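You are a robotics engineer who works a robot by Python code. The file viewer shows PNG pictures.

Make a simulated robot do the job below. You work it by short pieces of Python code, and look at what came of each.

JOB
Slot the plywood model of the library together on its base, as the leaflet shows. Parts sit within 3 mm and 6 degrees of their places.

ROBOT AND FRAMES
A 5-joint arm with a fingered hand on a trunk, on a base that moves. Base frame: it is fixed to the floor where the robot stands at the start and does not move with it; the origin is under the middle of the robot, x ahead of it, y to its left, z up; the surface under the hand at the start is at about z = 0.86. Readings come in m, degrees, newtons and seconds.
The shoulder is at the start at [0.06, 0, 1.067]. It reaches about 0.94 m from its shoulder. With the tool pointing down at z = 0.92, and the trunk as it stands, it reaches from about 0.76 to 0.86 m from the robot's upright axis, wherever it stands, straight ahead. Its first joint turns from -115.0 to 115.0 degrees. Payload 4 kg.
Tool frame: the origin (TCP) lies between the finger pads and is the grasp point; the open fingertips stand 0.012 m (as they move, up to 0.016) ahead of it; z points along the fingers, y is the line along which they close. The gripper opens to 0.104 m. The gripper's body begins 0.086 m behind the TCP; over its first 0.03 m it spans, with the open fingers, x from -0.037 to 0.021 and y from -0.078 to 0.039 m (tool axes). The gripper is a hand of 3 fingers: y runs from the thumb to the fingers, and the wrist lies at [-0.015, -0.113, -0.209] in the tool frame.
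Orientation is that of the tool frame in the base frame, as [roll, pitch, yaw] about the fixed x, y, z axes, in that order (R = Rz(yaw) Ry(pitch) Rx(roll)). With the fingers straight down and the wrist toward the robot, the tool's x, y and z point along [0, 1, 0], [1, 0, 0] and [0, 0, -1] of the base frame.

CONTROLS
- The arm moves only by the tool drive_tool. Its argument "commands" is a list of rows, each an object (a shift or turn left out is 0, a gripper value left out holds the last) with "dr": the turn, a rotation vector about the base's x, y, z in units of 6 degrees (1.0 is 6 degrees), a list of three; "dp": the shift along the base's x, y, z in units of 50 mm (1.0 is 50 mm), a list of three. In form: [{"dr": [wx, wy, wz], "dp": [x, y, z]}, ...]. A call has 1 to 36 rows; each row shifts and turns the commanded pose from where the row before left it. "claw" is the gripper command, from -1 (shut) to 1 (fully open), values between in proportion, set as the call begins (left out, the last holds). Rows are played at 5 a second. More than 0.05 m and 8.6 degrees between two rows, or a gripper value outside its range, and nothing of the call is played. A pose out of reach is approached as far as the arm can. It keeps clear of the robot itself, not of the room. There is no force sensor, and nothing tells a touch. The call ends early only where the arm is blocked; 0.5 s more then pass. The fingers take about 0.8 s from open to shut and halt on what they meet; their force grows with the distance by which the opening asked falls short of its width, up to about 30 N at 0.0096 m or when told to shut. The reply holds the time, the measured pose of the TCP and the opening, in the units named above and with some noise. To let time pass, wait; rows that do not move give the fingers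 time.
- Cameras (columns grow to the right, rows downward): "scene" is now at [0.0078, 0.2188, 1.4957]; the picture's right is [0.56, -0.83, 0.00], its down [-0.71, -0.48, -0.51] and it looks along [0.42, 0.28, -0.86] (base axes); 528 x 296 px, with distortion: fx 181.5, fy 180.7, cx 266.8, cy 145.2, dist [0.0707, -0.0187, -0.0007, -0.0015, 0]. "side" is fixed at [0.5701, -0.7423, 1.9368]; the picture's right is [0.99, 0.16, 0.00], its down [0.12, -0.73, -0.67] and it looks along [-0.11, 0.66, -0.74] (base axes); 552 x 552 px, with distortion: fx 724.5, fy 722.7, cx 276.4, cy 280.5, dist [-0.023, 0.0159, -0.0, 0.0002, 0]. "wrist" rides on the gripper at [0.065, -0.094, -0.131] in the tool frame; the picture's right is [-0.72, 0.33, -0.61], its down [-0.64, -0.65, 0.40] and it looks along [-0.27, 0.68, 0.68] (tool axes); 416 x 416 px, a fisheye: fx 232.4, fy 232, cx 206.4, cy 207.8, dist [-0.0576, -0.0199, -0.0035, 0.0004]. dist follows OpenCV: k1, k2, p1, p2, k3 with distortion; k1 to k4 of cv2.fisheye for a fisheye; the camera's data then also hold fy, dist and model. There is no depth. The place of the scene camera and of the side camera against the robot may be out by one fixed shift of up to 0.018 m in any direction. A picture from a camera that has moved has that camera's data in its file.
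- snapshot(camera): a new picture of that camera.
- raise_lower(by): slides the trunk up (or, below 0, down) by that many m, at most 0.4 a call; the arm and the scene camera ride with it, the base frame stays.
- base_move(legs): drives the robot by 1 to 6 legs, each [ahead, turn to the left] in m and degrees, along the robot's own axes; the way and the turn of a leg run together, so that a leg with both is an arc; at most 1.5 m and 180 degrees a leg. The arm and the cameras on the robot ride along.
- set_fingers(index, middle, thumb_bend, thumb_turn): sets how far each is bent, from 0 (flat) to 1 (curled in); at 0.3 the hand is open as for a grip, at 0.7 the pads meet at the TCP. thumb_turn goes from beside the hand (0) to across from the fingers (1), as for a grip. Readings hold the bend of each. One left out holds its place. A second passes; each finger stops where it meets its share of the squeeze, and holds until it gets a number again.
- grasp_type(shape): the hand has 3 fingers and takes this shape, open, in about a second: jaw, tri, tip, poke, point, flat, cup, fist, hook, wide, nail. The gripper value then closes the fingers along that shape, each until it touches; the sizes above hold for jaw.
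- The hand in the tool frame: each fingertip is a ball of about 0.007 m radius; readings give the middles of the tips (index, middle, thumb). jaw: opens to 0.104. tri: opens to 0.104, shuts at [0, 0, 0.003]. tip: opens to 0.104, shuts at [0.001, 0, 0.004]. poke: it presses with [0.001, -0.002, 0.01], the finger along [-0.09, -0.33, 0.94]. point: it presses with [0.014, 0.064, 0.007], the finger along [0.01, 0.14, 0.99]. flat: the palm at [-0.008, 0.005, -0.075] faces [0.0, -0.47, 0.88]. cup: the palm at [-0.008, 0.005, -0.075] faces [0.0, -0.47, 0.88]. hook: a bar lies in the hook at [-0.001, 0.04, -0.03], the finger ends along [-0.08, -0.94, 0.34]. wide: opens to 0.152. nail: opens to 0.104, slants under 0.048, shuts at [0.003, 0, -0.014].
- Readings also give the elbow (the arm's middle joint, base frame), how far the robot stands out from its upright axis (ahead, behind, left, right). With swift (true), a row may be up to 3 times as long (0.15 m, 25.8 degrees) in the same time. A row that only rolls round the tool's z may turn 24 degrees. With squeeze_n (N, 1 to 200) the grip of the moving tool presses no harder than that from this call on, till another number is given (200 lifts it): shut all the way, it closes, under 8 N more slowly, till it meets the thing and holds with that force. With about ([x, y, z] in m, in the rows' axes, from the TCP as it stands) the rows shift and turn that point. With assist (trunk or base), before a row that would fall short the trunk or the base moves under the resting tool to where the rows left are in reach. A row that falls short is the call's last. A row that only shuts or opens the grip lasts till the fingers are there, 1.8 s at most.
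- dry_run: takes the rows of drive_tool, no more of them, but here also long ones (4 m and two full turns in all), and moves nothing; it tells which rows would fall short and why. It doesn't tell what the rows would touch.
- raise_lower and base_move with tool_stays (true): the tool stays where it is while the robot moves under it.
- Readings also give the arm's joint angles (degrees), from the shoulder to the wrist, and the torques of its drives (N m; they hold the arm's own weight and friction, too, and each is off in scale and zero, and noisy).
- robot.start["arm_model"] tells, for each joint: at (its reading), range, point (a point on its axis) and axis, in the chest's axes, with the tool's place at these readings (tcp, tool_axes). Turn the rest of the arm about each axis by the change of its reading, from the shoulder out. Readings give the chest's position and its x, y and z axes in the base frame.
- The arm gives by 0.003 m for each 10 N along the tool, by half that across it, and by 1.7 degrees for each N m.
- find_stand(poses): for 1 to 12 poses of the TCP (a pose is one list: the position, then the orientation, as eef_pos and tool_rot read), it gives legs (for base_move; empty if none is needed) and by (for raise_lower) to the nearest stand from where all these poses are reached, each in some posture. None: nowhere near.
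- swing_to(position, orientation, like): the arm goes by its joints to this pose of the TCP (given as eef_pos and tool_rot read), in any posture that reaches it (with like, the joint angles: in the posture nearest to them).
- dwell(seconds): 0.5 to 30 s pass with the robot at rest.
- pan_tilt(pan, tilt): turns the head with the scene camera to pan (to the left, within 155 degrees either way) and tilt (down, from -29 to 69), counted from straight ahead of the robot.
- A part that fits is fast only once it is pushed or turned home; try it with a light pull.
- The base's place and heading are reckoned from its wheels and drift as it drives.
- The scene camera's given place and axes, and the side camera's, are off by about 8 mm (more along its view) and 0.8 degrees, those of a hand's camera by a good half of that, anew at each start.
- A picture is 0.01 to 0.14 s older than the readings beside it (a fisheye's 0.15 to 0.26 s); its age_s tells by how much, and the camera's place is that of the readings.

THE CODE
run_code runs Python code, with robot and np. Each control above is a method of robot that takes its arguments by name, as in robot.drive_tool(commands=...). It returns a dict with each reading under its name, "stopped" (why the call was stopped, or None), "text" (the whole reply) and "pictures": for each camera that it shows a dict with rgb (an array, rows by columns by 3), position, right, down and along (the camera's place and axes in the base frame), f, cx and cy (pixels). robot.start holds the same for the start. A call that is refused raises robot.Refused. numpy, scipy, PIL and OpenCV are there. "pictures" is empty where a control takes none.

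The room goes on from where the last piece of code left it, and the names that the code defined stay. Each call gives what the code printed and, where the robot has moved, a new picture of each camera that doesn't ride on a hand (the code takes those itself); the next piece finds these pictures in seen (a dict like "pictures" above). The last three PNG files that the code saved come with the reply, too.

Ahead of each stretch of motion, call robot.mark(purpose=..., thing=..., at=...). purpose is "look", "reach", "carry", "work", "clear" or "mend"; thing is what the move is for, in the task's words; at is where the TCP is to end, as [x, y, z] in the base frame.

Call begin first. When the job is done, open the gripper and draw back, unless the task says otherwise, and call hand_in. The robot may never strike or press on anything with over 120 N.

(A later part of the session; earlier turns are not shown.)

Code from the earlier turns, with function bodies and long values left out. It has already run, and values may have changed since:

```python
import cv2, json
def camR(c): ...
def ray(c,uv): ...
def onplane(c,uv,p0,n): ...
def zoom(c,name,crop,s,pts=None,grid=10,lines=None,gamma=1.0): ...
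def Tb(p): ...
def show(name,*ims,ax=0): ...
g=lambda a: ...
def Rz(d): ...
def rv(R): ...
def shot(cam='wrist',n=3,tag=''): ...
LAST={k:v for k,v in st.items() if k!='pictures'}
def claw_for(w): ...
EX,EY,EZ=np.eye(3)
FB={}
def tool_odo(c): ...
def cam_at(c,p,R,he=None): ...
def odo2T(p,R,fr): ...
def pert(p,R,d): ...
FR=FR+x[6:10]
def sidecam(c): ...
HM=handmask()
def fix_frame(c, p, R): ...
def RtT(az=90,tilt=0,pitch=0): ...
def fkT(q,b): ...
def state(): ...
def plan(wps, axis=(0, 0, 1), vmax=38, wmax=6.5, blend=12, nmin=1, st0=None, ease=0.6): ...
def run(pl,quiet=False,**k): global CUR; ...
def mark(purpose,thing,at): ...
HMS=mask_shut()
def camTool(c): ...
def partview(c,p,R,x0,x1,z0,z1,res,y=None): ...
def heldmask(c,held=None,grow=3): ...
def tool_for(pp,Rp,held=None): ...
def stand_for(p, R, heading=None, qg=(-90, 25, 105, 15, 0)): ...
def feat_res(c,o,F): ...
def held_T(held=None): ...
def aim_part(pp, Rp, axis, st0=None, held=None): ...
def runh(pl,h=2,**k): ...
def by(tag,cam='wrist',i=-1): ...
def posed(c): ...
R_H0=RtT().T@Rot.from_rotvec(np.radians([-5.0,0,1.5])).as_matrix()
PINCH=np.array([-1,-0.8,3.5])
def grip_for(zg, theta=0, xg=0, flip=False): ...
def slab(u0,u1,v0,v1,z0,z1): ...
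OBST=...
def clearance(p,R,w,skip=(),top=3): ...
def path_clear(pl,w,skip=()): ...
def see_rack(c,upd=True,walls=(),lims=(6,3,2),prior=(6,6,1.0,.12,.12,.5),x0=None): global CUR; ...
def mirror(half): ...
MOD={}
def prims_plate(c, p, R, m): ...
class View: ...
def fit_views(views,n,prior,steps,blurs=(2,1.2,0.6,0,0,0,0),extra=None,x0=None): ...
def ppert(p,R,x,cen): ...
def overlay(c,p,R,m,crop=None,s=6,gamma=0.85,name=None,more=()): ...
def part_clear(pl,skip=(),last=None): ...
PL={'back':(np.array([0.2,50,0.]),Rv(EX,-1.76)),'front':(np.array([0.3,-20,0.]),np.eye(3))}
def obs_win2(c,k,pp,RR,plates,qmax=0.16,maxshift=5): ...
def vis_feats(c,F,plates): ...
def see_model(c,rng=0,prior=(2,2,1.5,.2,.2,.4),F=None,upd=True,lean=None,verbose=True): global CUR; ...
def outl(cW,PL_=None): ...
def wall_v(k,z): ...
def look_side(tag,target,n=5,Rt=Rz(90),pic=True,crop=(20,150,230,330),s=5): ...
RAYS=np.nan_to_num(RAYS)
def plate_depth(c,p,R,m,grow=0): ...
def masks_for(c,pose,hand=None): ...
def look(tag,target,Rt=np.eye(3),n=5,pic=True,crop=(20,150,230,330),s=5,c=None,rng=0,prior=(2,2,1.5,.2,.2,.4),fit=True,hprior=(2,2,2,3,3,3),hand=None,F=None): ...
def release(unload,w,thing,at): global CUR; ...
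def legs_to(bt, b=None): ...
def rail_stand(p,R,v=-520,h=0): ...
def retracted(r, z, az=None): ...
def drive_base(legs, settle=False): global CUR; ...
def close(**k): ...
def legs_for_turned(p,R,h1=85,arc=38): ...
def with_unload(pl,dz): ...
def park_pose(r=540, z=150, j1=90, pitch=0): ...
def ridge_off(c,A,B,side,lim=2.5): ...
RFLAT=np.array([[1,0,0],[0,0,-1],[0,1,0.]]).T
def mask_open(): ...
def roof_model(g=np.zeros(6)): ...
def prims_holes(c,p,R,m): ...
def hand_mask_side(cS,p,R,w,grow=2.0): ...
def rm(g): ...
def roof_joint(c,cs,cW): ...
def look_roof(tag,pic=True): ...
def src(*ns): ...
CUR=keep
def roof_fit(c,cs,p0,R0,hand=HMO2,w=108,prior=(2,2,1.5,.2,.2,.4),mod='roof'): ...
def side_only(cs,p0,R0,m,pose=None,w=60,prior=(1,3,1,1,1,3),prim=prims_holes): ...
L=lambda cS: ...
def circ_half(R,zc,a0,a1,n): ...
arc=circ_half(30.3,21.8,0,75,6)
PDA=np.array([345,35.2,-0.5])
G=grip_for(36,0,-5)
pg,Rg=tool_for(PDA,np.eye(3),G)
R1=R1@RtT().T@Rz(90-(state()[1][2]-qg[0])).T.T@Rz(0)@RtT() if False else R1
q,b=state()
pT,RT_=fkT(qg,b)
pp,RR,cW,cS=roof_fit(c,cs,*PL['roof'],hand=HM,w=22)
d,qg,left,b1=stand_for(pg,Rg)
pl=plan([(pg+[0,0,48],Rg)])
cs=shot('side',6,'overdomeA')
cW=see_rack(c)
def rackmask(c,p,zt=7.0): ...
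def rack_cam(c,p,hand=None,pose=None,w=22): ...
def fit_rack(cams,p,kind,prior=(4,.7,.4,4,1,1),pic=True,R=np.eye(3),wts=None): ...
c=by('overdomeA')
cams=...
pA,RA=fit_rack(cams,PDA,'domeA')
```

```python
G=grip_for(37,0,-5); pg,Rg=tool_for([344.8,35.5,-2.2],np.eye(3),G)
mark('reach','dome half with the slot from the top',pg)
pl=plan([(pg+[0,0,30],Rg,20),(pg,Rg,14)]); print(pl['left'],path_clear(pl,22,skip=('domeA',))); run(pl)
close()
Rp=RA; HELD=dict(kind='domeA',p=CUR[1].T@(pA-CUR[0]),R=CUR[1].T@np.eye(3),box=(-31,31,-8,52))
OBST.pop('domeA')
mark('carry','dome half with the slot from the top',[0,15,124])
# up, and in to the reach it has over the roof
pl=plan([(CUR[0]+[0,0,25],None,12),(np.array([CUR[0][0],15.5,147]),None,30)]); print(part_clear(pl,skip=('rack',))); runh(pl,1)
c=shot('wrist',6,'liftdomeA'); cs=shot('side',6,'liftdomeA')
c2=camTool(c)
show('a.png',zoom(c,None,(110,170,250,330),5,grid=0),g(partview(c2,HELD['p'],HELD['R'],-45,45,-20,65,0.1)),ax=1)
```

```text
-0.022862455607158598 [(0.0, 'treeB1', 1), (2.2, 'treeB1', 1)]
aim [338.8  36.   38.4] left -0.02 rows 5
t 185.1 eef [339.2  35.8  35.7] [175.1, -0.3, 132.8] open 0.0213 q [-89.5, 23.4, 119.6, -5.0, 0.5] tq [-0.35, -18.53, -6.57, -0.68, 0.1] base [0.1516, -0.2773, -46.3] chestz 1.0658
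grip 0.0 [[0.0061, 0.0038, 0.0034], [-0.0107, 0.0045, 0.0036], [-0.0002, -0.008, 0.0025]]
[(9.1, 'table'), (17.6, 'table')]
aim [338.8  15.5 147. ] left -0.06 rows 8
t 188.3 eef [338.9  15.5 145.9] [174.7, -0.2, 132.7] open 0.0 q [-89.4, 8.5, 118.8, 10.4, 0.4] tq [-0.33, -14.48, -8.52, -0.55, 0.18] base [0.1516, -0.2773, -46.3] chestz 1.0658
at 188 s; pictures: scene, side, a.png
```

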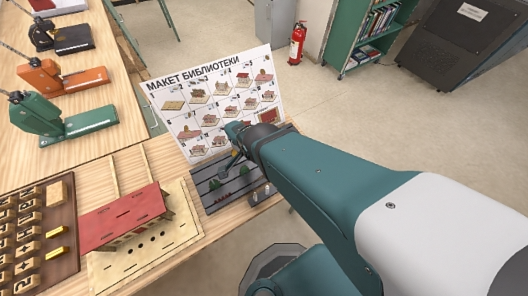

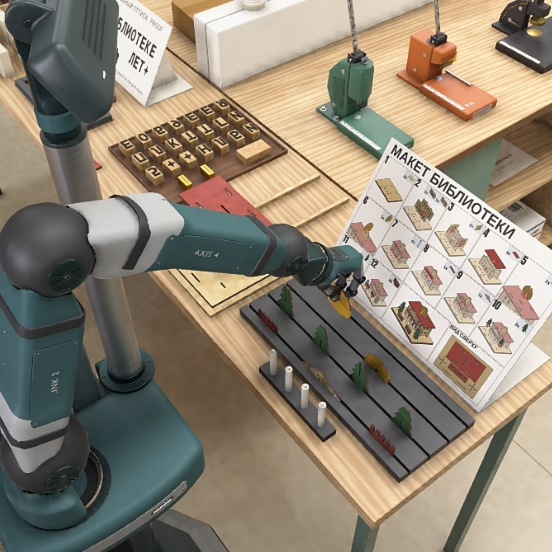

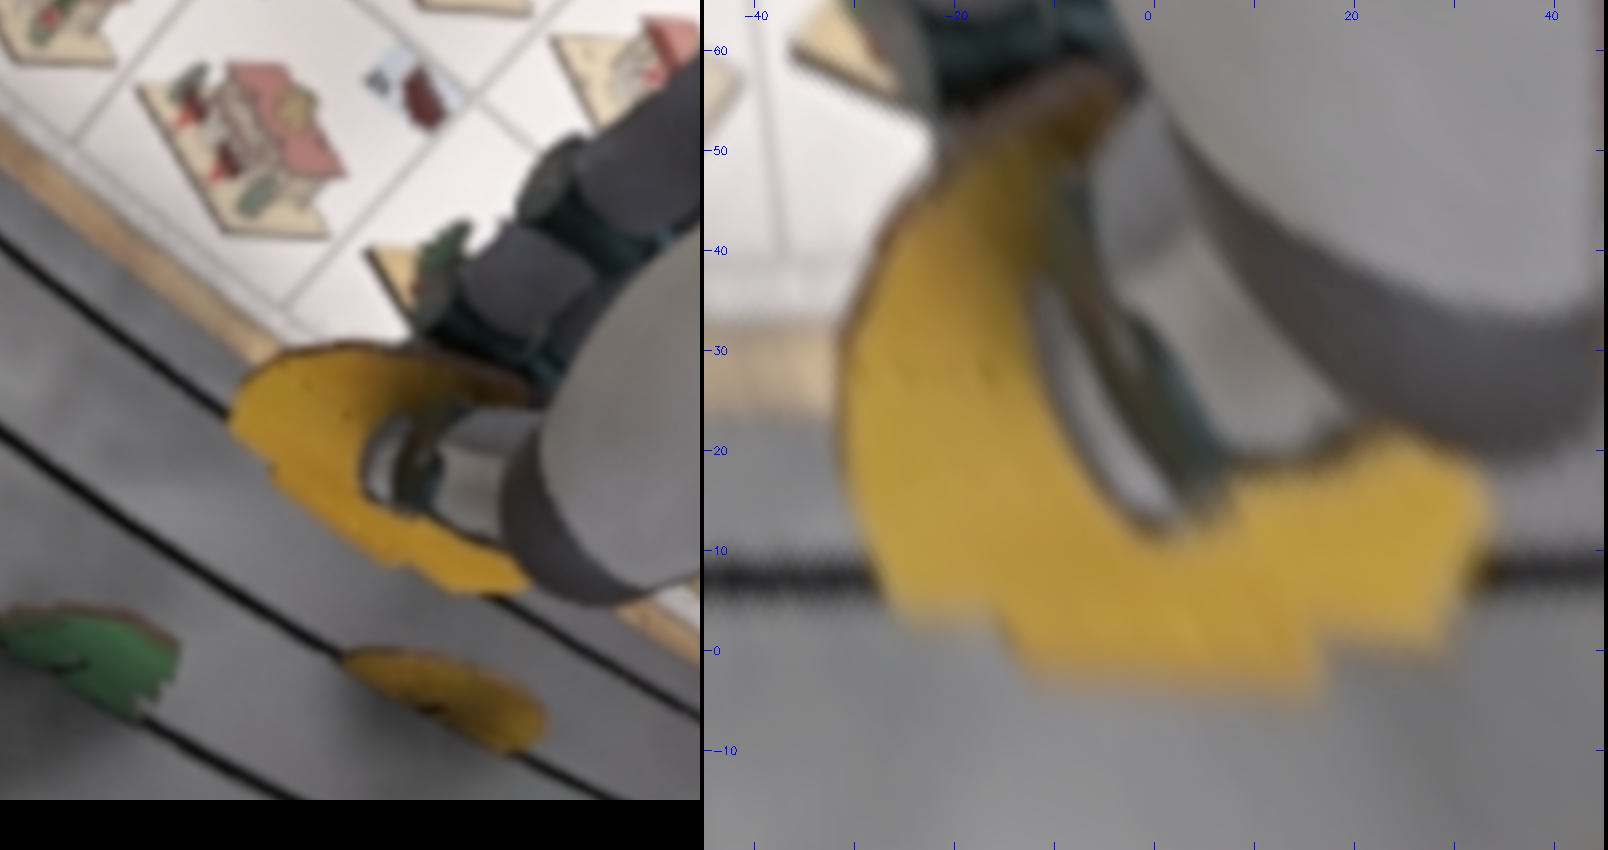

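```python
def dome_model(kind,R=30.3,zc=21.8,wb=27,td=6,top=52,n=7):
    a0=np.degrees(np.arcsin(np.clip((8-zc)/R,-1,1))); arc=circ_half(R,zc,a0,76,n)
    if kind=='domeA': return dict(poly=mirror([(14,-td),(15,-td+1),(15,0),(wb,0)]+arc+[(3.5,top),(1.65,top-4),(1.65,26)]),t=2.8)
    return dict(poly=mirror([(1.65,26),(1.65,4),(3.5,0),(wb,0)]+arc+[(0,top)]),t=2.8)
MOD['domeA']=dome_model('domeA'); MOD['domeB']=dome_model('domeB')
c['mask']=heldmask(c); cW=see_rack(c,lims=(3,2),prior=(2,2,2,.12,.12,.3))
def both(c,cs,hand=None,w=2):
    cW=posed(c); cW['mask']=HMS if hand is None else hand; cW['up']=EZ
    cS=sidecam(cs); cS['mask']=hand_mask_side(cS,*c['pose'],w,2.5); cS['up']=EZ
    return cW,cS
cW,cS=both(c,cs); pT,RTt=held_T(); cen=np.array([0,0,30.])
def mk(x): return dome_model('domeA',30.3+x[6],21.8+x[7],27+x[8],6+x[9],52+x[6]+x[7])
vs=[View(cc,lambda c,x:prims_plate(c,*ppert(pT,RTt,x,cen),mk(x)),cc['mask'],w) for cc,w in((cW,1),(cS,2))]
x,sd,dx=fit_views(vs,10,[3,1,3,4,5,4,1,1,2,1],[.2,.2,.3,.4,.4,.4,.3,.3,.3,.3]); print(np.round(x,2),np.round(sd,2))
pp,RR=ppert(pT,RTt,x,cen); print(pp,rv(RR))
cr=(290,310,350,365)
show('a.png',overlay(cW,pp,RR,mk(x),s=8),overlay(cS,pp,RR,mk(x),s=12),ax=1)
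show('b.png',zoom(by('roofdone','side'),None,cr,10,grid=0),zoom(cs,None,cr,10,grid=0),ax=1)
```

```text
seen [338.7  15.9 142.4] turn [ 5.06  0.2  -1.8 ] corr [-0.59 -0.23 -3.73 -0.2   0.06  0.08] sd [0.5 0.4 0.4] [('g0', 42), ('g1', 54), ('g2', 67), ('g3', 58), ('B', 52), ('L0', 5), ('R0', 5), ('L1', 7), ('R1', 4), ('L2', 7), ('R2', 5)] []
[ 0.6  -0.14  2.07  0.65 -1.37 -2.44  0.82 -1.49 -0.81 -0.76] [0.13 0.23 0.35 0.38 0.42 0.22 0.18 0.41 0.57 0.28]
[345.95802224  15.34855813 103.83225705] [ 0.69582955 -1.16314333 -2.70314056]
at 188 s; pictures: a.png, b.png
```

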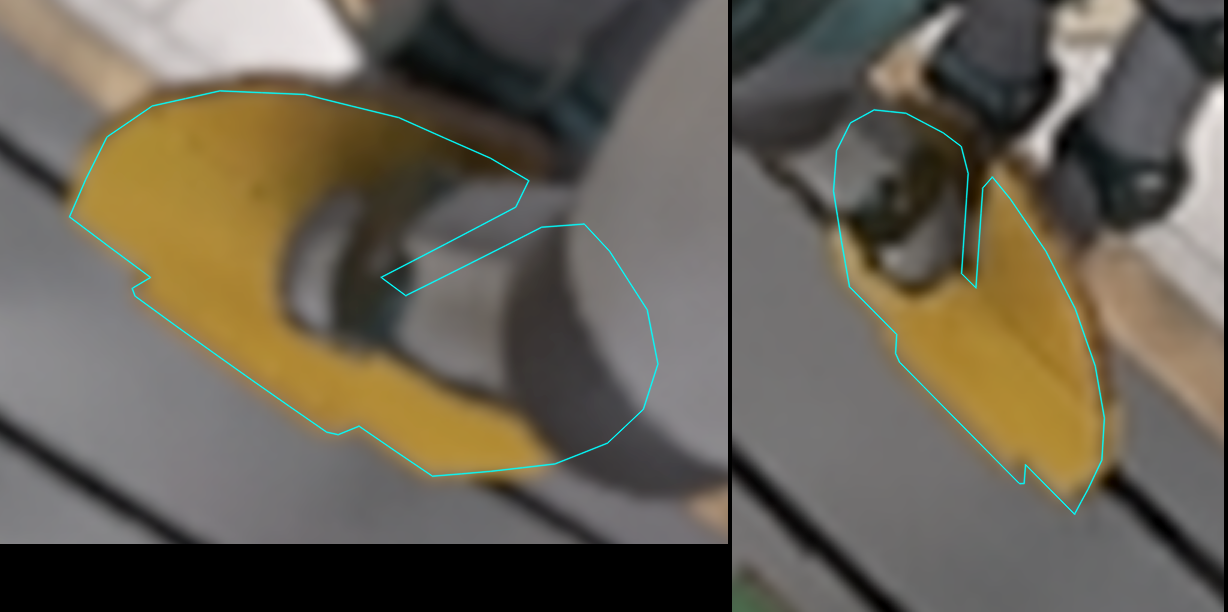

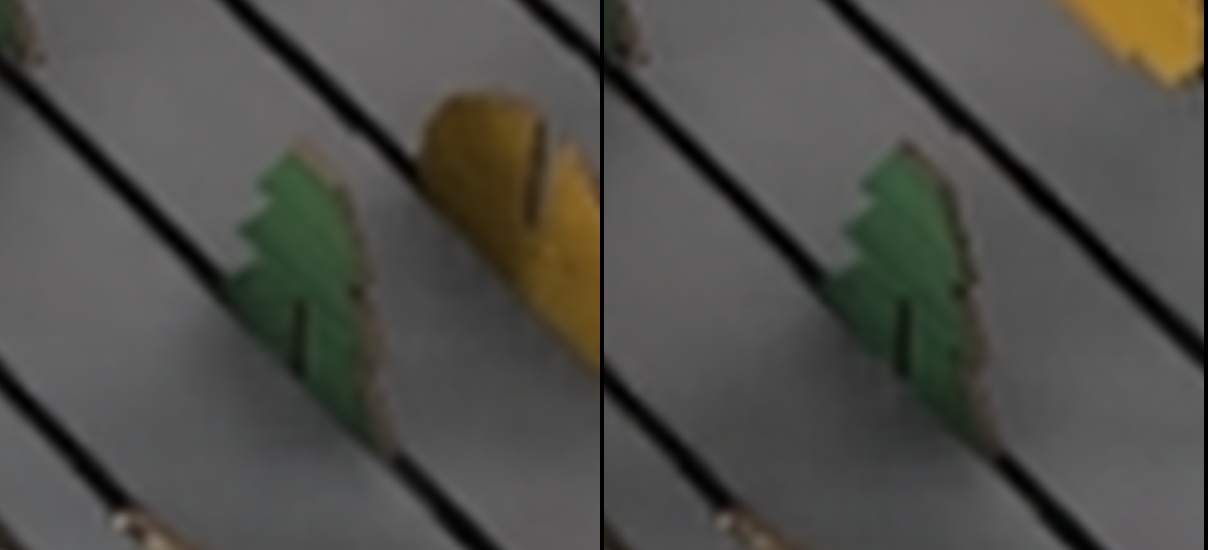

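```python
pT,RTt=held_T()
def pf(side):
    return lambda c,x:prims_plate(c,*ppert(pT+([0,0,x[10]] if side else 0),RTt,x,cen),mk(x))
vs=[View(cW,pf(0),cW['mask'],1),View(cS,pf(1),cS['mask'],2)]
x,sd,dx=fit_views(vs,11,[3,.6,3,4,5,4,1,1,2,.3,3],[.2,.2,.3,.4,.4,.4,.3,.3,.3,.3,.3]); print(np.round(x,2),np.round(sd,2))
pp,RR=ppert(pT,RTt,x,cen); MOD['domeA']=mk(x); DS=(30.3+x[6],21.8+x[7],27+x[8],6+x[9],52+x[6]+x[7]); MOD['domeB']=dome_model('domeB',*DS); print(DS)
HELD.update(p=CUR[1].T@(pp-CUR[0]),R=CUR[1].T@RR); print(HELD['p'],rv(HELD['R']@R_H0.T))
show('a.png',overlay(cW,pp,RR,mk(x),s=8),overlay(cS,pp+[0,0,x[10]],RR,mk(x),s=12),ax=1)
CUR[0][2]=146.5
TD=np.array([0.1,15.4,86.]); pt,Rt=tool_for(TD,np.eye(3)); d,qg,left,b1=stand_for(pt,Rt); print(pt,d,qg,left)
print('lowest point of the part',held_T()[0][2]-6)
mark('carry','dome half with the slot from the top',pt)
drive_base([[d/1000,0]])
p,R,left=aim_part(TD+[0,0,13],np.eye(3),EZ); pl=plan([(p,R,10)]); print(left,part_clear(pl)); runh(pl,2)
```

```text
[ 0.83 -0.53  1.87  1.56 -0.72 -2.37  1.11 -0.7  -0.89 -0.31  1.46] [0.13 0.2  0.26 0.37 0.39 0.23 0.17 0.4  0.46 0.19 0.27]
(np.float64(31.41248843534547), np.float64(21.098943114023786), np.float64(26.109024927836245), np.float64(5.69480352103958), np.float64(52.411431549369254))
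[-7.35804585 -3.59108802 38.56896103] [-1.57823081 -0.8792291   2.27786104]
[ -6.75175624  16.57152945 124.81085496] -315.7279690794584 [-92.59778132  10.6051828  119.58324595   9.37884462   1.19900974] -0.009572167022113592
lowest point of the part 101.72939260074631
by legs [ 23.   20.6 146.5] by wheels [ 22.3  21.8 144.3] heading diff -0.22
-0.20548496481437 [(5.3, 'roof'), (6.8, 'roof')]
aim [ -6.7  16.6 137.8] left -0.00 rows 6
t 191.7 eef [ -8.   16.2 136.4] [176.5, -0.7, 135.0] open 0.0 q [-92.5, 9.2, 118.9, 11.4, 1.1] tq [-0.29, -14.61, -8.37, -0.62, 0.17] base [-0.072, -0.046, -46.5] chestz 1.0661
at 192 s; pictures: scene, side, a.png
```

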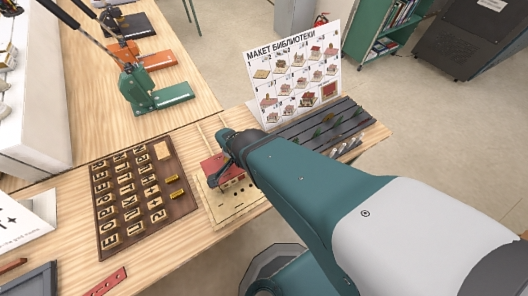

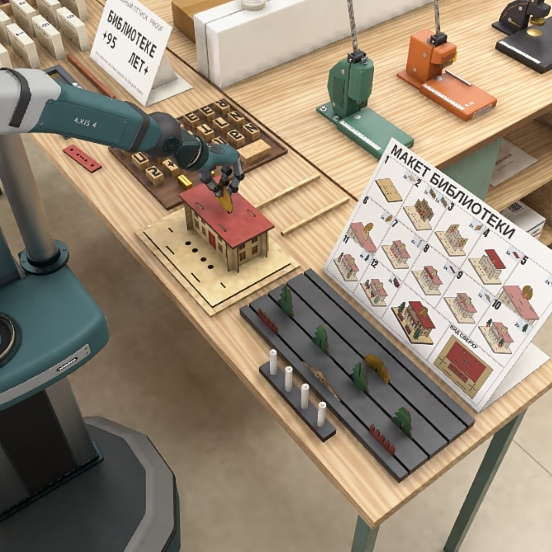

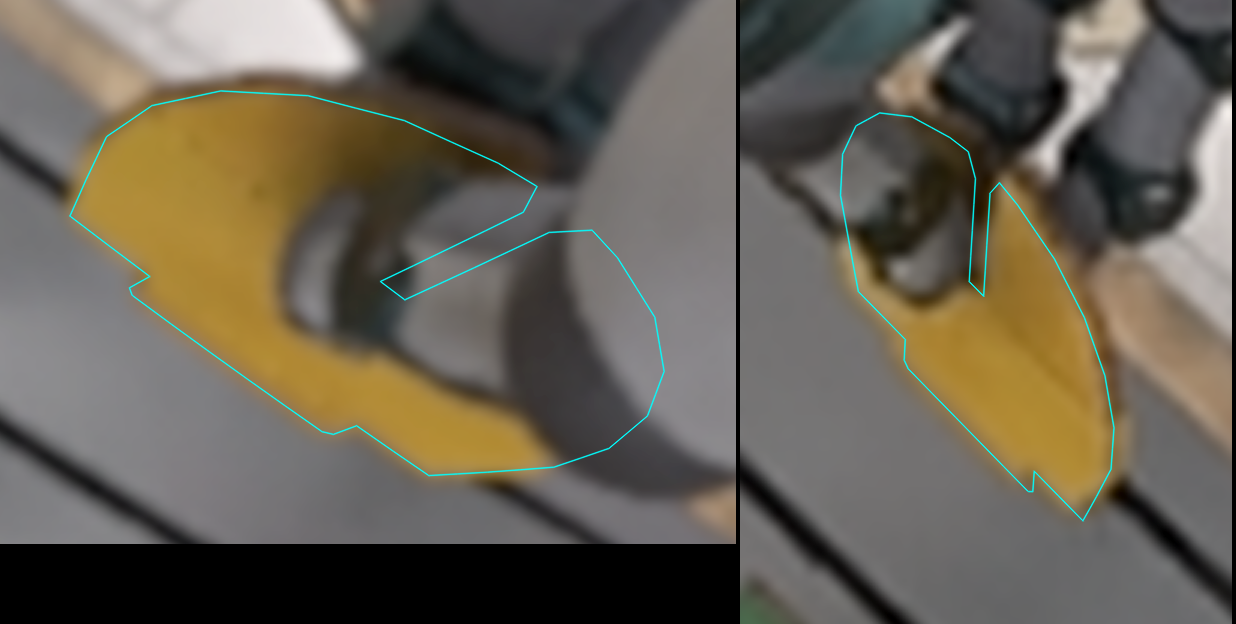

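```python
KE=lambda r:cv2.getStructuringElement(cv2.MORPH_ELLIPSE,(2*r+1,2*r+1))
def mk_(k): return MOD[k.rstrip('LR12')]
def sil(c,p,R,m,grow=0):
    a=np.zeros(c['rgb'].shape[:2],np.uint8)
    for l,uv in m.get('primf',prims_plate)(c,p,R,m):
        if (uv>-900).all(): cv2.fillPoly(a,[np.round(uv*16).astype(np.int32)],1,cv2.LINE_8,4)
    return (cv2.dilate(a,KE(grow)) if grow else a)>0
def pdepth(c,p,R):
    H,W_=c['rgb'].shape[:2]; key=(c['model'],H)
    if key not in RAYS:
        d=dict(c); d['right'],d['down'],d['along']=np.eye(3); RAYS[key]=ray(d,np.stack(np.meshgrid(np.arange(W_),np.arange(H)),-1).reshape(-1,2)).reshape(H,W_,3)
    D=RAYS[key]@camR(c); n=R[:,1]; return ((p-np.asarray(c['position']))@n)/(D@n+1e-12)
RAYS={}
def occl(c,me,others,grow=2,behind=False):
    # pixels where one of the others stands in front of the plate me
    d0=pdepth(c,me[0],me[1]); out=np.zeros(d0.shape,bool)
    for p,R,m in others:
        s=sil(c,p,R,m)
        if not behind: s&=pdepth(c,p,R)<d0+0.5
        out|=s
    return cv2.dilate(out.astype(np.uint8),KE(grow))>0
def look2(tag,target,Rt=np.eye(3),refs=('roof',),side=2,hprior=(2,.6,2,3,3,3),prior=(2,2,1.5,.2,.2,.4),rng=0,hand=None,c=None,cs=None,pic=True,F=None,blurs=(1.2,.6,0,0,0),w=2,cen=None,s=(7,11)):
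    global CUR
    c=c or shot('wrist',6,tag); cs=cs or (shot('side',8,tag) if side else None); hand=HMS if hand is None else hand; m=MOD[HELD['kind']]; F=F or FB
    po,Ro=odo2T(*tool_odo(c),FR); hp,hR=HELD['p'],HELD['R']
    c['mask']=hand|sil(camTool(c),hp,hR,m,3); see_model(c,rng=rng,prior=prior,F=F,upd=False,verbose=False,lean={k:0.05 for k in PL}); p0,R0=c['pose']; o=c['ob']
    cen=hR.T@(PINCH-hp) if cen is None else cen; ALL=[(*PL[k],mk_(k)) for k in PL]
    def tool(x): return pert(p0,R0,x[:6])
    def inh(x): return ppert(hp,hR,x[6:12],cen)
    def part(x): p,R=tool(x); a,B=inh(x); return p+R@a,R@B
    x=np.zeros(12); pf=m.get('primf',prims_plate)
    for it,bl in enumerate((blurs[:2],blurs[2:])):
        cW=cam_at(c,*tool(x)); cW['up']=EZ; me=(*part(x),m); vs=[]
        def wc(x): d=cam_at(c,*tool(x)); d['up']=EZ; return d
        vs.append(View(cW,lambda _,x:pf(wc(x),*part(x),m),hand|occl(cW,me,ALL),1))
        for k in refs:
            mm=mk_(k); vs.append(View(cW,lambda _,x,k=k,mm=mm:(prims_holes if k=='roof' else mm.get('primf',prims_plate))(wc(x),*PL[k],mm),hand|occl(cW,PL[k],[me]+[(*PL[j],mk_(j)) for j in PL if j!=k and j not in('front','back','sideL','sideR')],3),0.5))
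        if side:
            cS=sidecam(cs); cS['up']=EZ; vs.append(View(cS,lambda cc,x:pf(cc,*part(x),m),hand_mask_side(cS,*tool(x),w,2.5)|occl(cS,me,ALL,1),side))
        def extra(x):
            p,R=tool(x); r=np.r_[(p-po)/prior[:3],rv(R@Ro.T)/prior[3:]]
            f=feat_res(cam_at(c,p,R),o,F); return np.r_[r,f/(1+f*f/4)**.25]
        x,sd,dx=fit_views(vs,12,np.r_[[30]*3,[5]*3,hprior],[.2,.2,.2,.05,.05,.05,.2,.2,.3,.4,.4,.4],blurs=bl,extra=extra,x0=x)
    p,R=tool(x); c['pose']=(p,R); fix_frame(c,p,R); CUR=[p.copy(),R.copy()]; a,B=inh(x); HELD.update(p=a,R=B); c['held']=dict(HELD); pT,RTt=part(x)
    print('tool',np.round(p,2),'corr',np.round(p-po,2),np.round(rv(R@Ro.T),2),'marks',len(o),'| in hand moved',np.round(x[6:],2),'rms',[round(float(v.rms),2) for v in vs])
    print('part off',np.round(pT-target,2),np.round(rv(RTt@Rt.T),2))
    cW=posed(c); cW['up']=EZ
    if pic:
        ims=[]
        for cc,ss in zip([cW]+([cS] if side else []),s):
            uv=np.vstack([u for l,u in pf(cc,pT,RTt,m)]+[u for l,u in pf(cc,np.asarray(target,float),Rt,m)]); uv=uv[uv[:,0]>-900]; crop=tuple(np.r_[np.floor(uv.min(0))-10,np.ceil(uv.max(0))+10].astype(int))
            ss=min(ss,880/(crop[2]-crop[0]))
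            L=[(np.vstack([u,u[:1]]),(0,255,255)) for l,u in pf(cc,pT,RTt,m) if l==1]
            for k in refs: L+=[(np.vstack([u,u[:1]]),(255,255,0)) for l,u in mk_(k).get('primf',prims_plate)(cc,*PL[k],mk_(k)) if l in(1,4)]
            ims.append(np.vstack([zoom(cc,None,crop,ss,grid=0,gamma=.85,lines=l_) for l_ in ((None,L) if pic==2 else (L,))]))
        show('a.png',*ims,ax=1)
    return c,cW
c,cW=look2('hoverdomeA',TD,pic=2)
```

```text
tool [ -4.84  14.   135.08] corr [ 3.   -1.61 -1.58] [-0.16  0.33  0.03] marks 8 | in hand moved [-0.47 -0.96  1.42 -0.72 -0.54  0.04] rms [0.9, 0.89, 1.11]
part off [ 1.6  -4.05 11.73] [-0.81 -0.28 -0.15]
at 192 s; pictures: a.png
```

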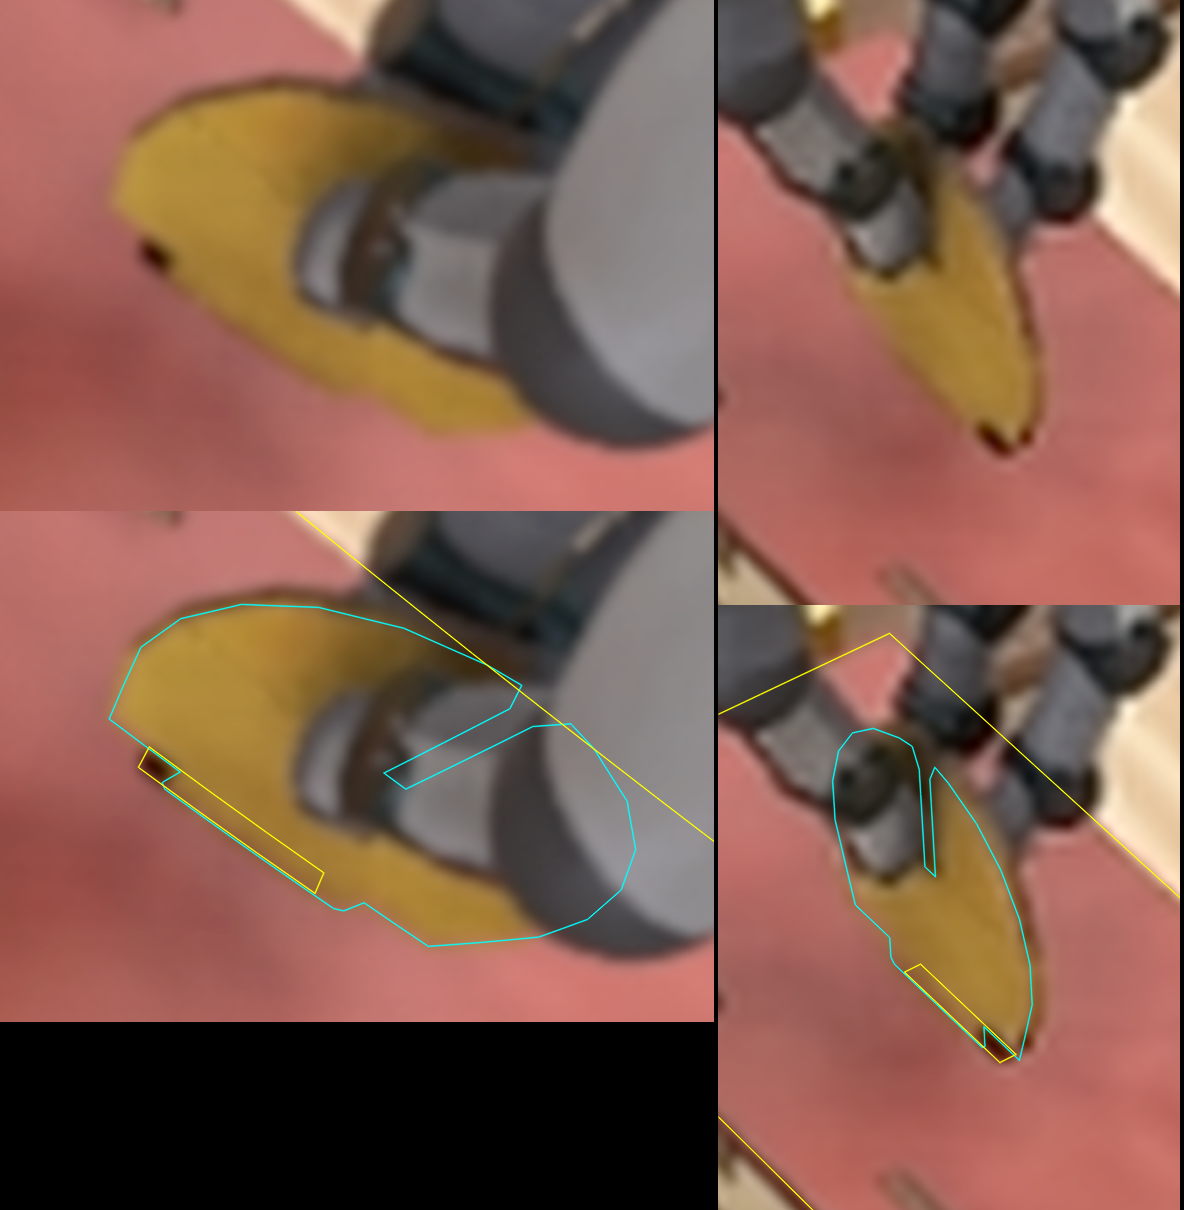

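```python
def go_part(pp,Rp=np.eye(3),axis=EZ,v=5,h=2,via=None,quiet=False,**k):
    p,R,left=aim_part(pp,Rp,axis); wps=[(p,R,v)]
    if via is not None: p1,R1,_=aim_part(via,Rp,axis); wps=[(p1,R1,v)]+wps
    pl=plan(wps,axis=axis,ease=0.3,blend=2); print('left over %.2f'%left); return runh(pl,h,quiet=quiet,**k)
go_part(TD+[0,0,7.8])
c,cW=look2('hoverdomeA2',TD,pic=2)
```

```text
left over -0.34
aim [ -6.3  17.5 131.2] left -0.00 rows 4
t 192.6 eef [ -5.7  18.2 133.3] [175.8, -0.9, 134.9] open 0.0 q [-92.6, 9.8, 118.9, 10.1, 1.3] tq [0.25, -14.91, -7.82, -0.69, 0.09] base [-0.072, -0.046, -46.5] chestz 1.0661
tool [ -5.96  17.85 132.11] corr [-0.54  0.16 -1.12] [-0.2   0.36  0.06] marks 8 | in hand moved [ 0.23 -0.41  0.84 -0.07  0.91  0.11] rms [0.98, 0.88, 1.37]
part off [ 0.05 -0.23  9.47] [-0.26  0.84 -0.08]
at 193 s; pictures: scene, side, a.png
```

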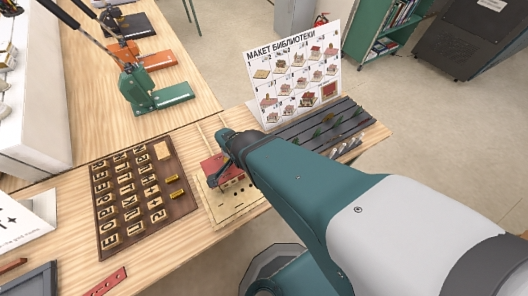

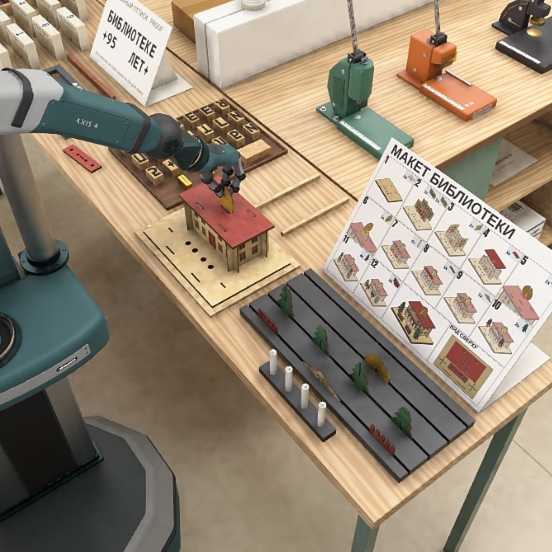

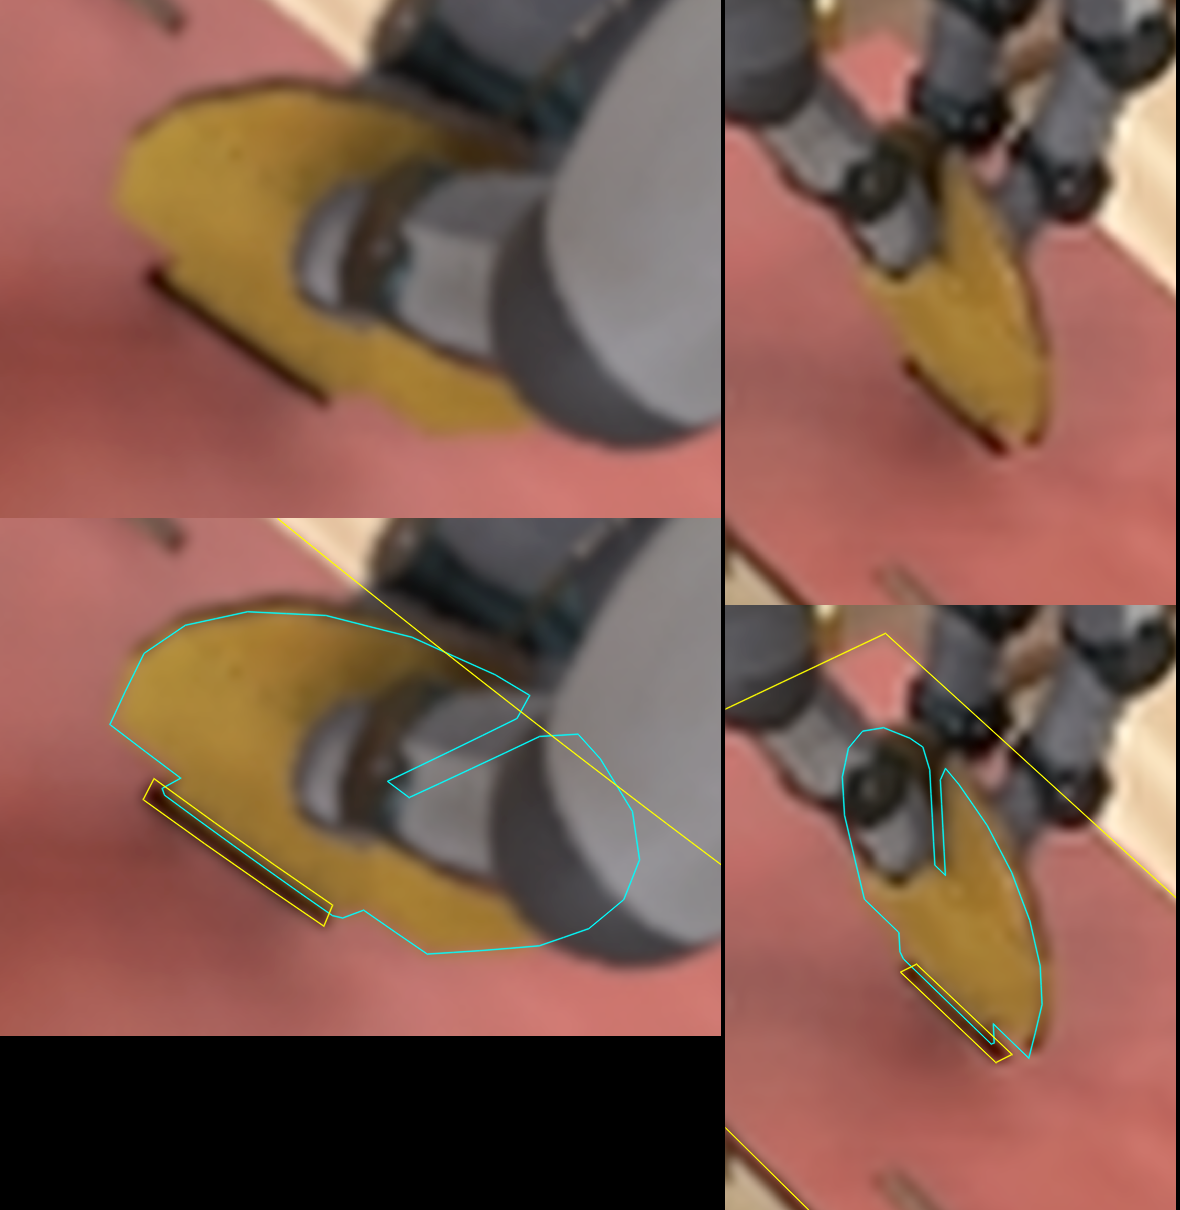

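```python
go_part(TD+[0,-0.2,1.5],v=3)
c,cW=look2('indomeA',TD,pic=2,hprior=(1,.4,1,2,2,2))
```

```text
left over 1.03
aim [ -6.6  17.6 124.1] left 0.00 rows 6
t 194.0 eef [ -7.2  18.  124.1] [175.5, -0.3, 135.8] open 0.0 q [-92.7, 10.6, 119.8, 8.1, 0.5] tq [-0.39, -14.56, -7.83, -0.66, 0.12] base [-0.072, -0.046, -46.5] chestz 1.0661
tool [ -6.45  17.78 123.85] corr [0.39 0.12 0.37] [-0.38  0.58 -0.01] marks 8 | in hand moved [-0.49 -0.3  -0.53 -0.7  -0.74 -0.03] rms [0.96, 0.9, 1.12]
part off [-0.27 -0.8   0.81] [-0.77 -0.23  0.7 ]
at 194 s; pictures: scene, side, a.png
```

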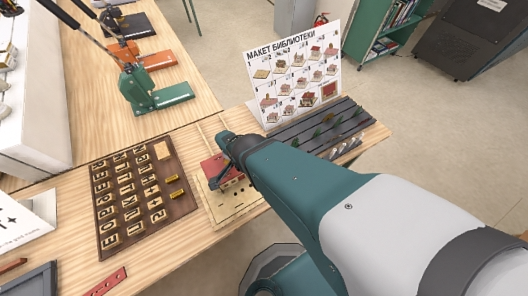

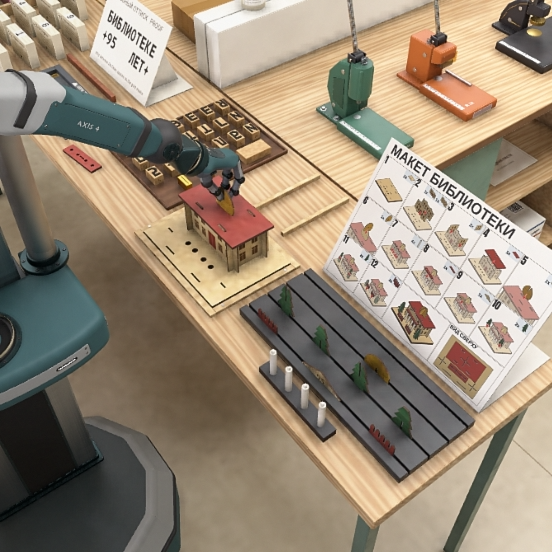

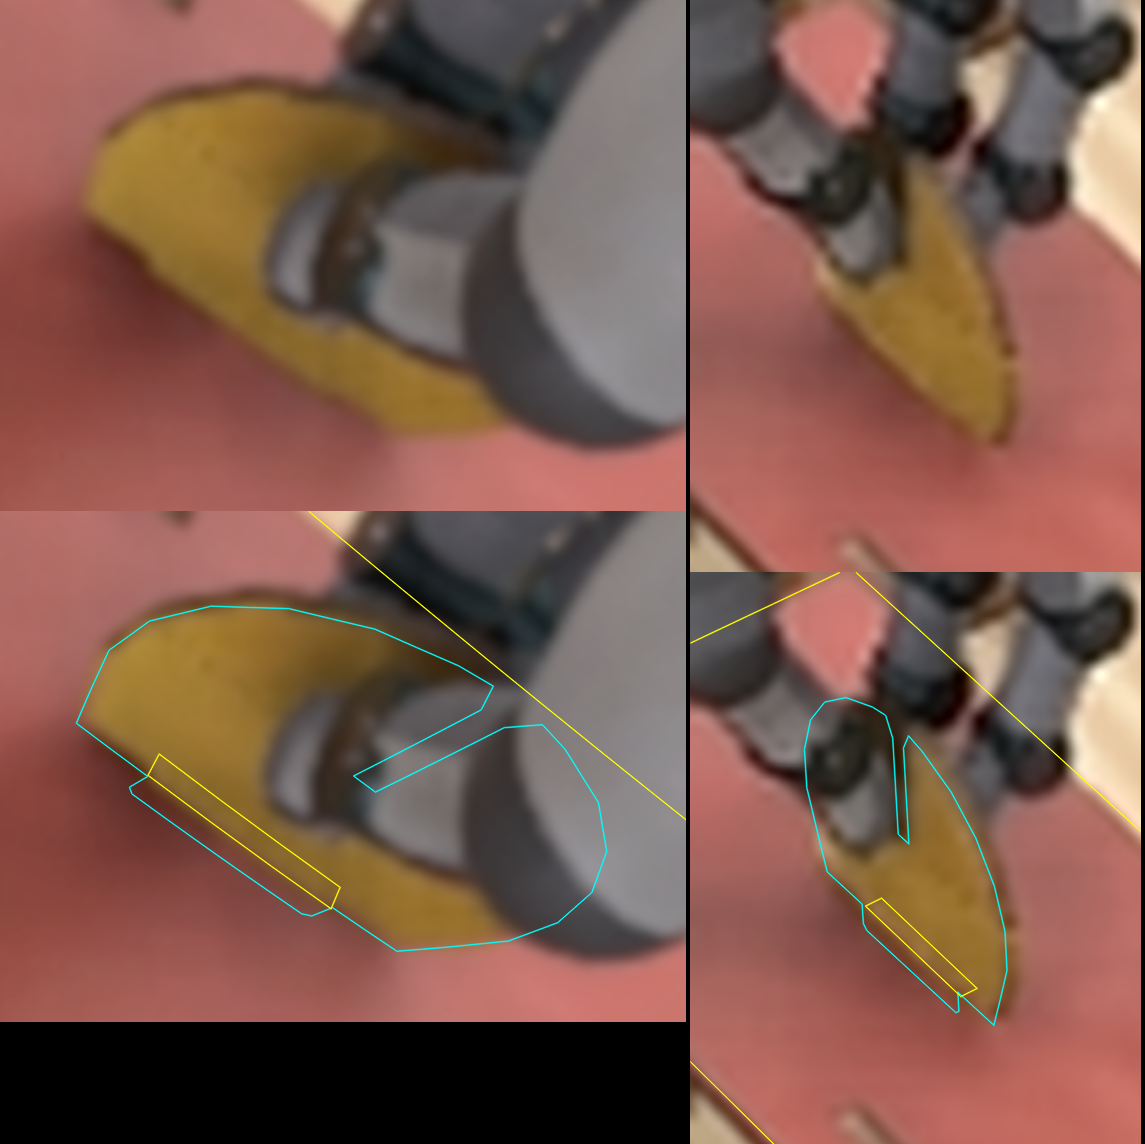

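```python
mark('work','dome half with the slot from the top',CUR[0]-[0,0,1.5])
z0=Tb(LAST['eef_pos'])[2]*1000
run(plan([(CUR[0]+[0,0,-4.5],None,2.5)],ease=0)); z1=Tb(LAST['eef_pos'])[2]*1000; print('went down',z0-z1)
CUR[0][2]+=4.5-(z0-z1); 
# next: the other half, with the slanted grip
PDB=np.array([435.5,35.2,-8.5]); GB=grip_for(37,39,0); pgB,RgB=tool_for(PDB,np.eye(3),GB); print(pgB,rail_stand(pgB,RgB))
print('clear at the pick',clearance(pgB,RgB,20,skip=('domeB',)))
ptB,RtB=tool_for(TD,Rz(90),GB); print(ptB,'clear at the place',clearance(ptB,RtB,2))
release(4.5-(z0-z1)-0.3,22,'dome half with the slot from the top',CUR[0]+[0,0,45])
runh(plan([(CUR[0]+[0,0,42],None,14)]),2)
c=shot('wrist',6,'afterdomeA'); cs=shot('side',8,'afterdomeA')
HELD0=dict(HELD)
show('a.png',zoom(c,None,(100,190,260,350),5,grid=0),zoom(cs,None,(195,165,265,235),11,grid=0),ax=1)
```

```text
aim [ -6.4  17.8 119.3] left -0.00 rows 2
t 194.6 eef [ -6.1  17.3 122. ] [175.4, -0.3, 135.8] open 0.0 q [-92.7, 10.8, 119.8, 7.8, 0.5] tq [-0.92, -10.98, -5.61, -0.13, 0.13] base [-0.072, -0.046, -46.5] chestz 1.0662
went down 2.1999999999999744
[432.49743653  35.71781546  30.64627112] [ -47.95620835 -520.            0.          197.        ]
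clear at the pick [(2.1, 'treeA2_', 1), (5.6, 'treeA2', 1), (11.6, 'rack', 3)]
[ -0.41781546  12.39743653 125.14627112] clear at the place [(22.7, 'roof', 3), (36.6, 'ftab-1', 3), (39.7, 'front', 3)]
aim [ -6.4  17.8 163.6] left -0.00 rows 6
t 197.5 eef [ -9.3  17.8 166.1] [175.6, -0.3, 135.9] open 0.0233 q [-92.8, 6.8, 116.9, 14.8, 0.6] tq [0.0, -13.46, -8.34, -0.69, 0.07] base [-0.072, -0.046, -46.5] chestz 1.0661
at 198 s; pictures: scene, side, a.png
```

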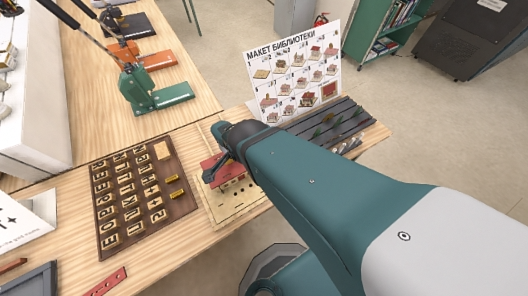

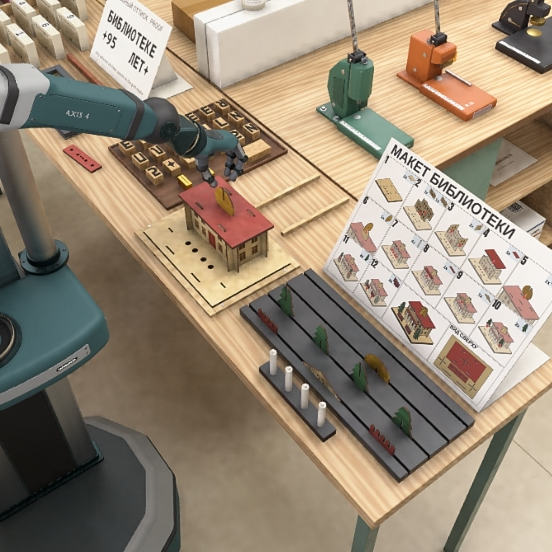

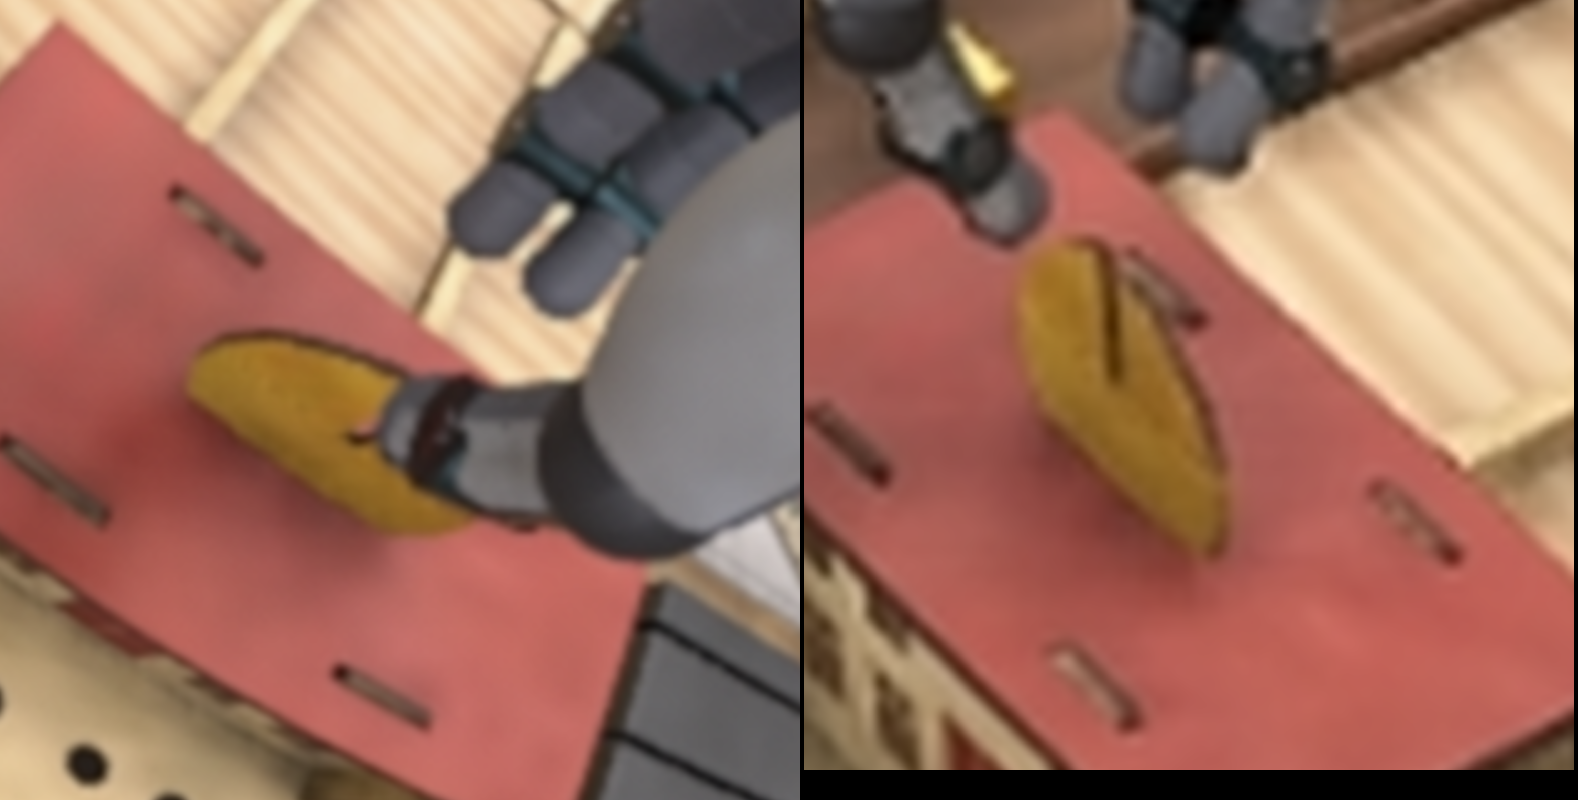

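```python
def look3(tag,key,refs=('roof',),side=2,pprior=(.4,.3,.4,5,1,1),prior=(2,2,1.5,.2,.2,.4),rng=0,hand=None,c=None,cs=None,pic=True,F=None,w=22,cen=(0,0,-2.),s=(7,11),upd=True):
    # pose of the placed part key, with an empty hand
    global CUR
    c=c or shot('wrist',6,tag); cs=cs or (shot('side',8,tag) if side else None); hand=HM if hand is None else hand; m=mk_(key); F=F or FB; cen=np.array(cen,float)
    po,Ro=odo2T(*tool_odo(c),FR); c['mask']=hand; see_model(c,rng=rng,prior=prior,F=F,upd=False,verbose=False,lean={k:0.05 for k in PL}); p0,R0=c['pose']; o=c['ob']
    OT=[(*PL[k],mk_(k)) for k in PL if k!=key]; pp0,RR0=PL[key]
    tool=lambda x:pert(p0,R0,x[:6]); part=lambda x:ppert(pp0,RR0,x[6:12],cen); x=np.zeros(12); pf=m.get('primf',prims_plate)
    def wc(x): d=cam_at(c,*tool(x)); d['up']=EZ; return d
    for bl in((1.5,.7),(0,0,0)):
        cW=wc(x); me=(*part(x),m); zt=pp0[2]+0.5
        def low(cc):
            D=pdepth(cc,me[0],me[1]); Z=np.asarray(cc['position'])[2]+D*(RAYS[(cc['model'],cc['rgb'].shape[0])]@camR(cc))[...,2]; return Z<zt+1.5
        vs=[View(cW,lambda _,x:pf(wc(x),*part(x),m),hand|occl(cW,me,OT)|low(cW),1)]
        for k in refs:
            mm=mk_(k); vs.append(View(cW,lambda _,x,k=k,mm=mm:(prims_holes if k=='roof' else mm.get('primf',prims_plate))(wc(x),*PL[k],mm),hand|occl(cW,PL[k],[me]+[(*PL[j],mk_(j)) for j in PL if j not in(k,key,'front','back','sideL','sideR')],3),0.5))
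        if side: cS=sidecam(cs); cS['up']=EZ; vs.append(View(cS,lambda cc,x:pf(cc,*part(x),m),hand_mask_side(cS,*tool(x),w,2.5)|occl(cS,me,OT,1)|low(cS),side))
        def extra(x):
            p,R=tool(x); r=np.r_[(p-po)/prior[:3],rv(R@Ro.T)/prior[3:]]; f=feat_res(cam_at(c,p,R),o,F); return np.r_[r,f/(1+f*f/4)**.25]
        x,sd,dx=fit_views(vs,12,np.r_[[30]*3,[5]*3,pprior],[.2,.2,.2,.05,.05,.05,.2,.2,.3,.4,.4,.4],blurs=bl,extra=extra,x0=x)
    p,R=tool(x); c['pose']=(p,R); pT,RTt=part(x)
    if upd: fix_frame(c,p,R); CUR=[p.copy(),R.copy()]; PL[key]=(pT,RTt)
    print('tool',np.round(p,2),'corr',np.round(p-po,2),'marks',len(o),'rms',[round(float(v.rms),2) for v in vs]); print(key,np.round(pT,2),'turn',np.round(rv(RTt@RR0.T),2),'sd',np.round(sd[6:],2))
    if pic: show('a.png',*[overlay(cc,pT,RTt,m,s=ss) for cc,ss in zip([wc(x)]+([cS] if side else []),s)],ax=1)
    return c,wc(x)
PL['domeA']=(TD.copy(),np.eye(3))
c,cW=look3('afterdomeA','domeA',c=c,cs=cs)
OBST['domeA']=slab(-31,31,12,19,86,139)
for zg,xg,th in((37,0,39),(39,0,39),(39,-6,39),(38,-10,39),(39,6,39)):
    GB=grip_for(zg,th,xg); pgB,RgB=tool_for(PDB,np.eye(3),GB); ptB,RtB=tool_for(TD,Rz(90),GB)
    print(zg,xg,th,clearance(pgB,RgB,16,skip=('domeB',)),clearance(ptB,RtB,2),clearance(ptB,RtB,16,top=1))
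    print('   tips in part frame',[np.round(GB['R'].T@(np.array(t)-GB['p']),1).tolist() for t in((6,7,3.5),(-11,7,3.5),(0,-8,3))])
```

```text
tool [ -7.31  17.37 164.31] corr [ 1.37 -0.32 -0.87] marks 8 rms [1.02, 0.97, 1.49]
domeA [-0.15 14.92 85.95] turn [ 0.21  0.49 -0.24] sd [0.18 0.16 0.26 0.27 0.38 0.22]
37 0 39 [(3.2, 'treeA2_', 1), (6.7, 'treeA2', 1), (11.4, 'rack', 3)] [(-7.8, 'domeA', 0), (22.7, 'roof', 3), (36.6, 'ftab-1', 3)] [(-7.8, 'domeA', 0)]
   tips in part frame [[-5.7, 8.0, 33.3], [7.5, 7.5, 43.9], [-0.8, -7.2, 36.2]]
39 0 39 [(3.8, 'treeA2_', 1), (6.7, 'treeA2', 1), (13.4, 'rack', 3)] [(-7.8, 'domeA', 0), (24.7, 'roof', 3), (38.2, 'ftab-1', 3)] [(-7.8, 'domeA', 0)]
   tips in part frame [[-5.7, 8.0, 35.3], [7.5, 7.5, 45.9], [-0.8, -7.2, 38.2]]
39 -6 39 [(6.1, 'treeA2_', 1), (10.0, 'treeA2', 1), (13.4, 'rack', 3)] [(-7.8, 'domeA', 6), (24.7, 'roof', 3), (35.4, 'ftab-1', 3)] [(-7.8, 'domeA', 6)]
   tips in part frame [[-11.7, 8.0, 35.3], [1.5, 7.5, 45.9], [-6.8, -7.2, 38.2]]
38 -10 39 [(8.3, 'treeA2_', 1), (12.1, 'treeA2', 1), (12.4, 'rack', 3)] [(-7.8, 'domeA', 6), (23.7, 'roof', 3), (32.9, 'ftab-1', 3)] [(-7.8, 'domeA', 6)]
   tips in part frame [[-15.7, 8.0, 34.3], [-2.5, 7.5, 44.9], [-10.8, -7.2, 37.2]]
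39 6 39 [(2.4, 'treeA2_', 1), (3.4, 'treeA2', 1), (13.4, 'rack', 3)] [(-8.6, 'domeA', 1), (24.7, 'roof', 3), (40.5, 'btab1', 0)] [(-8.7, 'domeA', 1)]
   tips in part frame [[0.3, 8.0, 35.3], [13.5, 7.5, 45.9], [5.2, -7.2, 38.2]]
at 198 s; pictures: a.png
```

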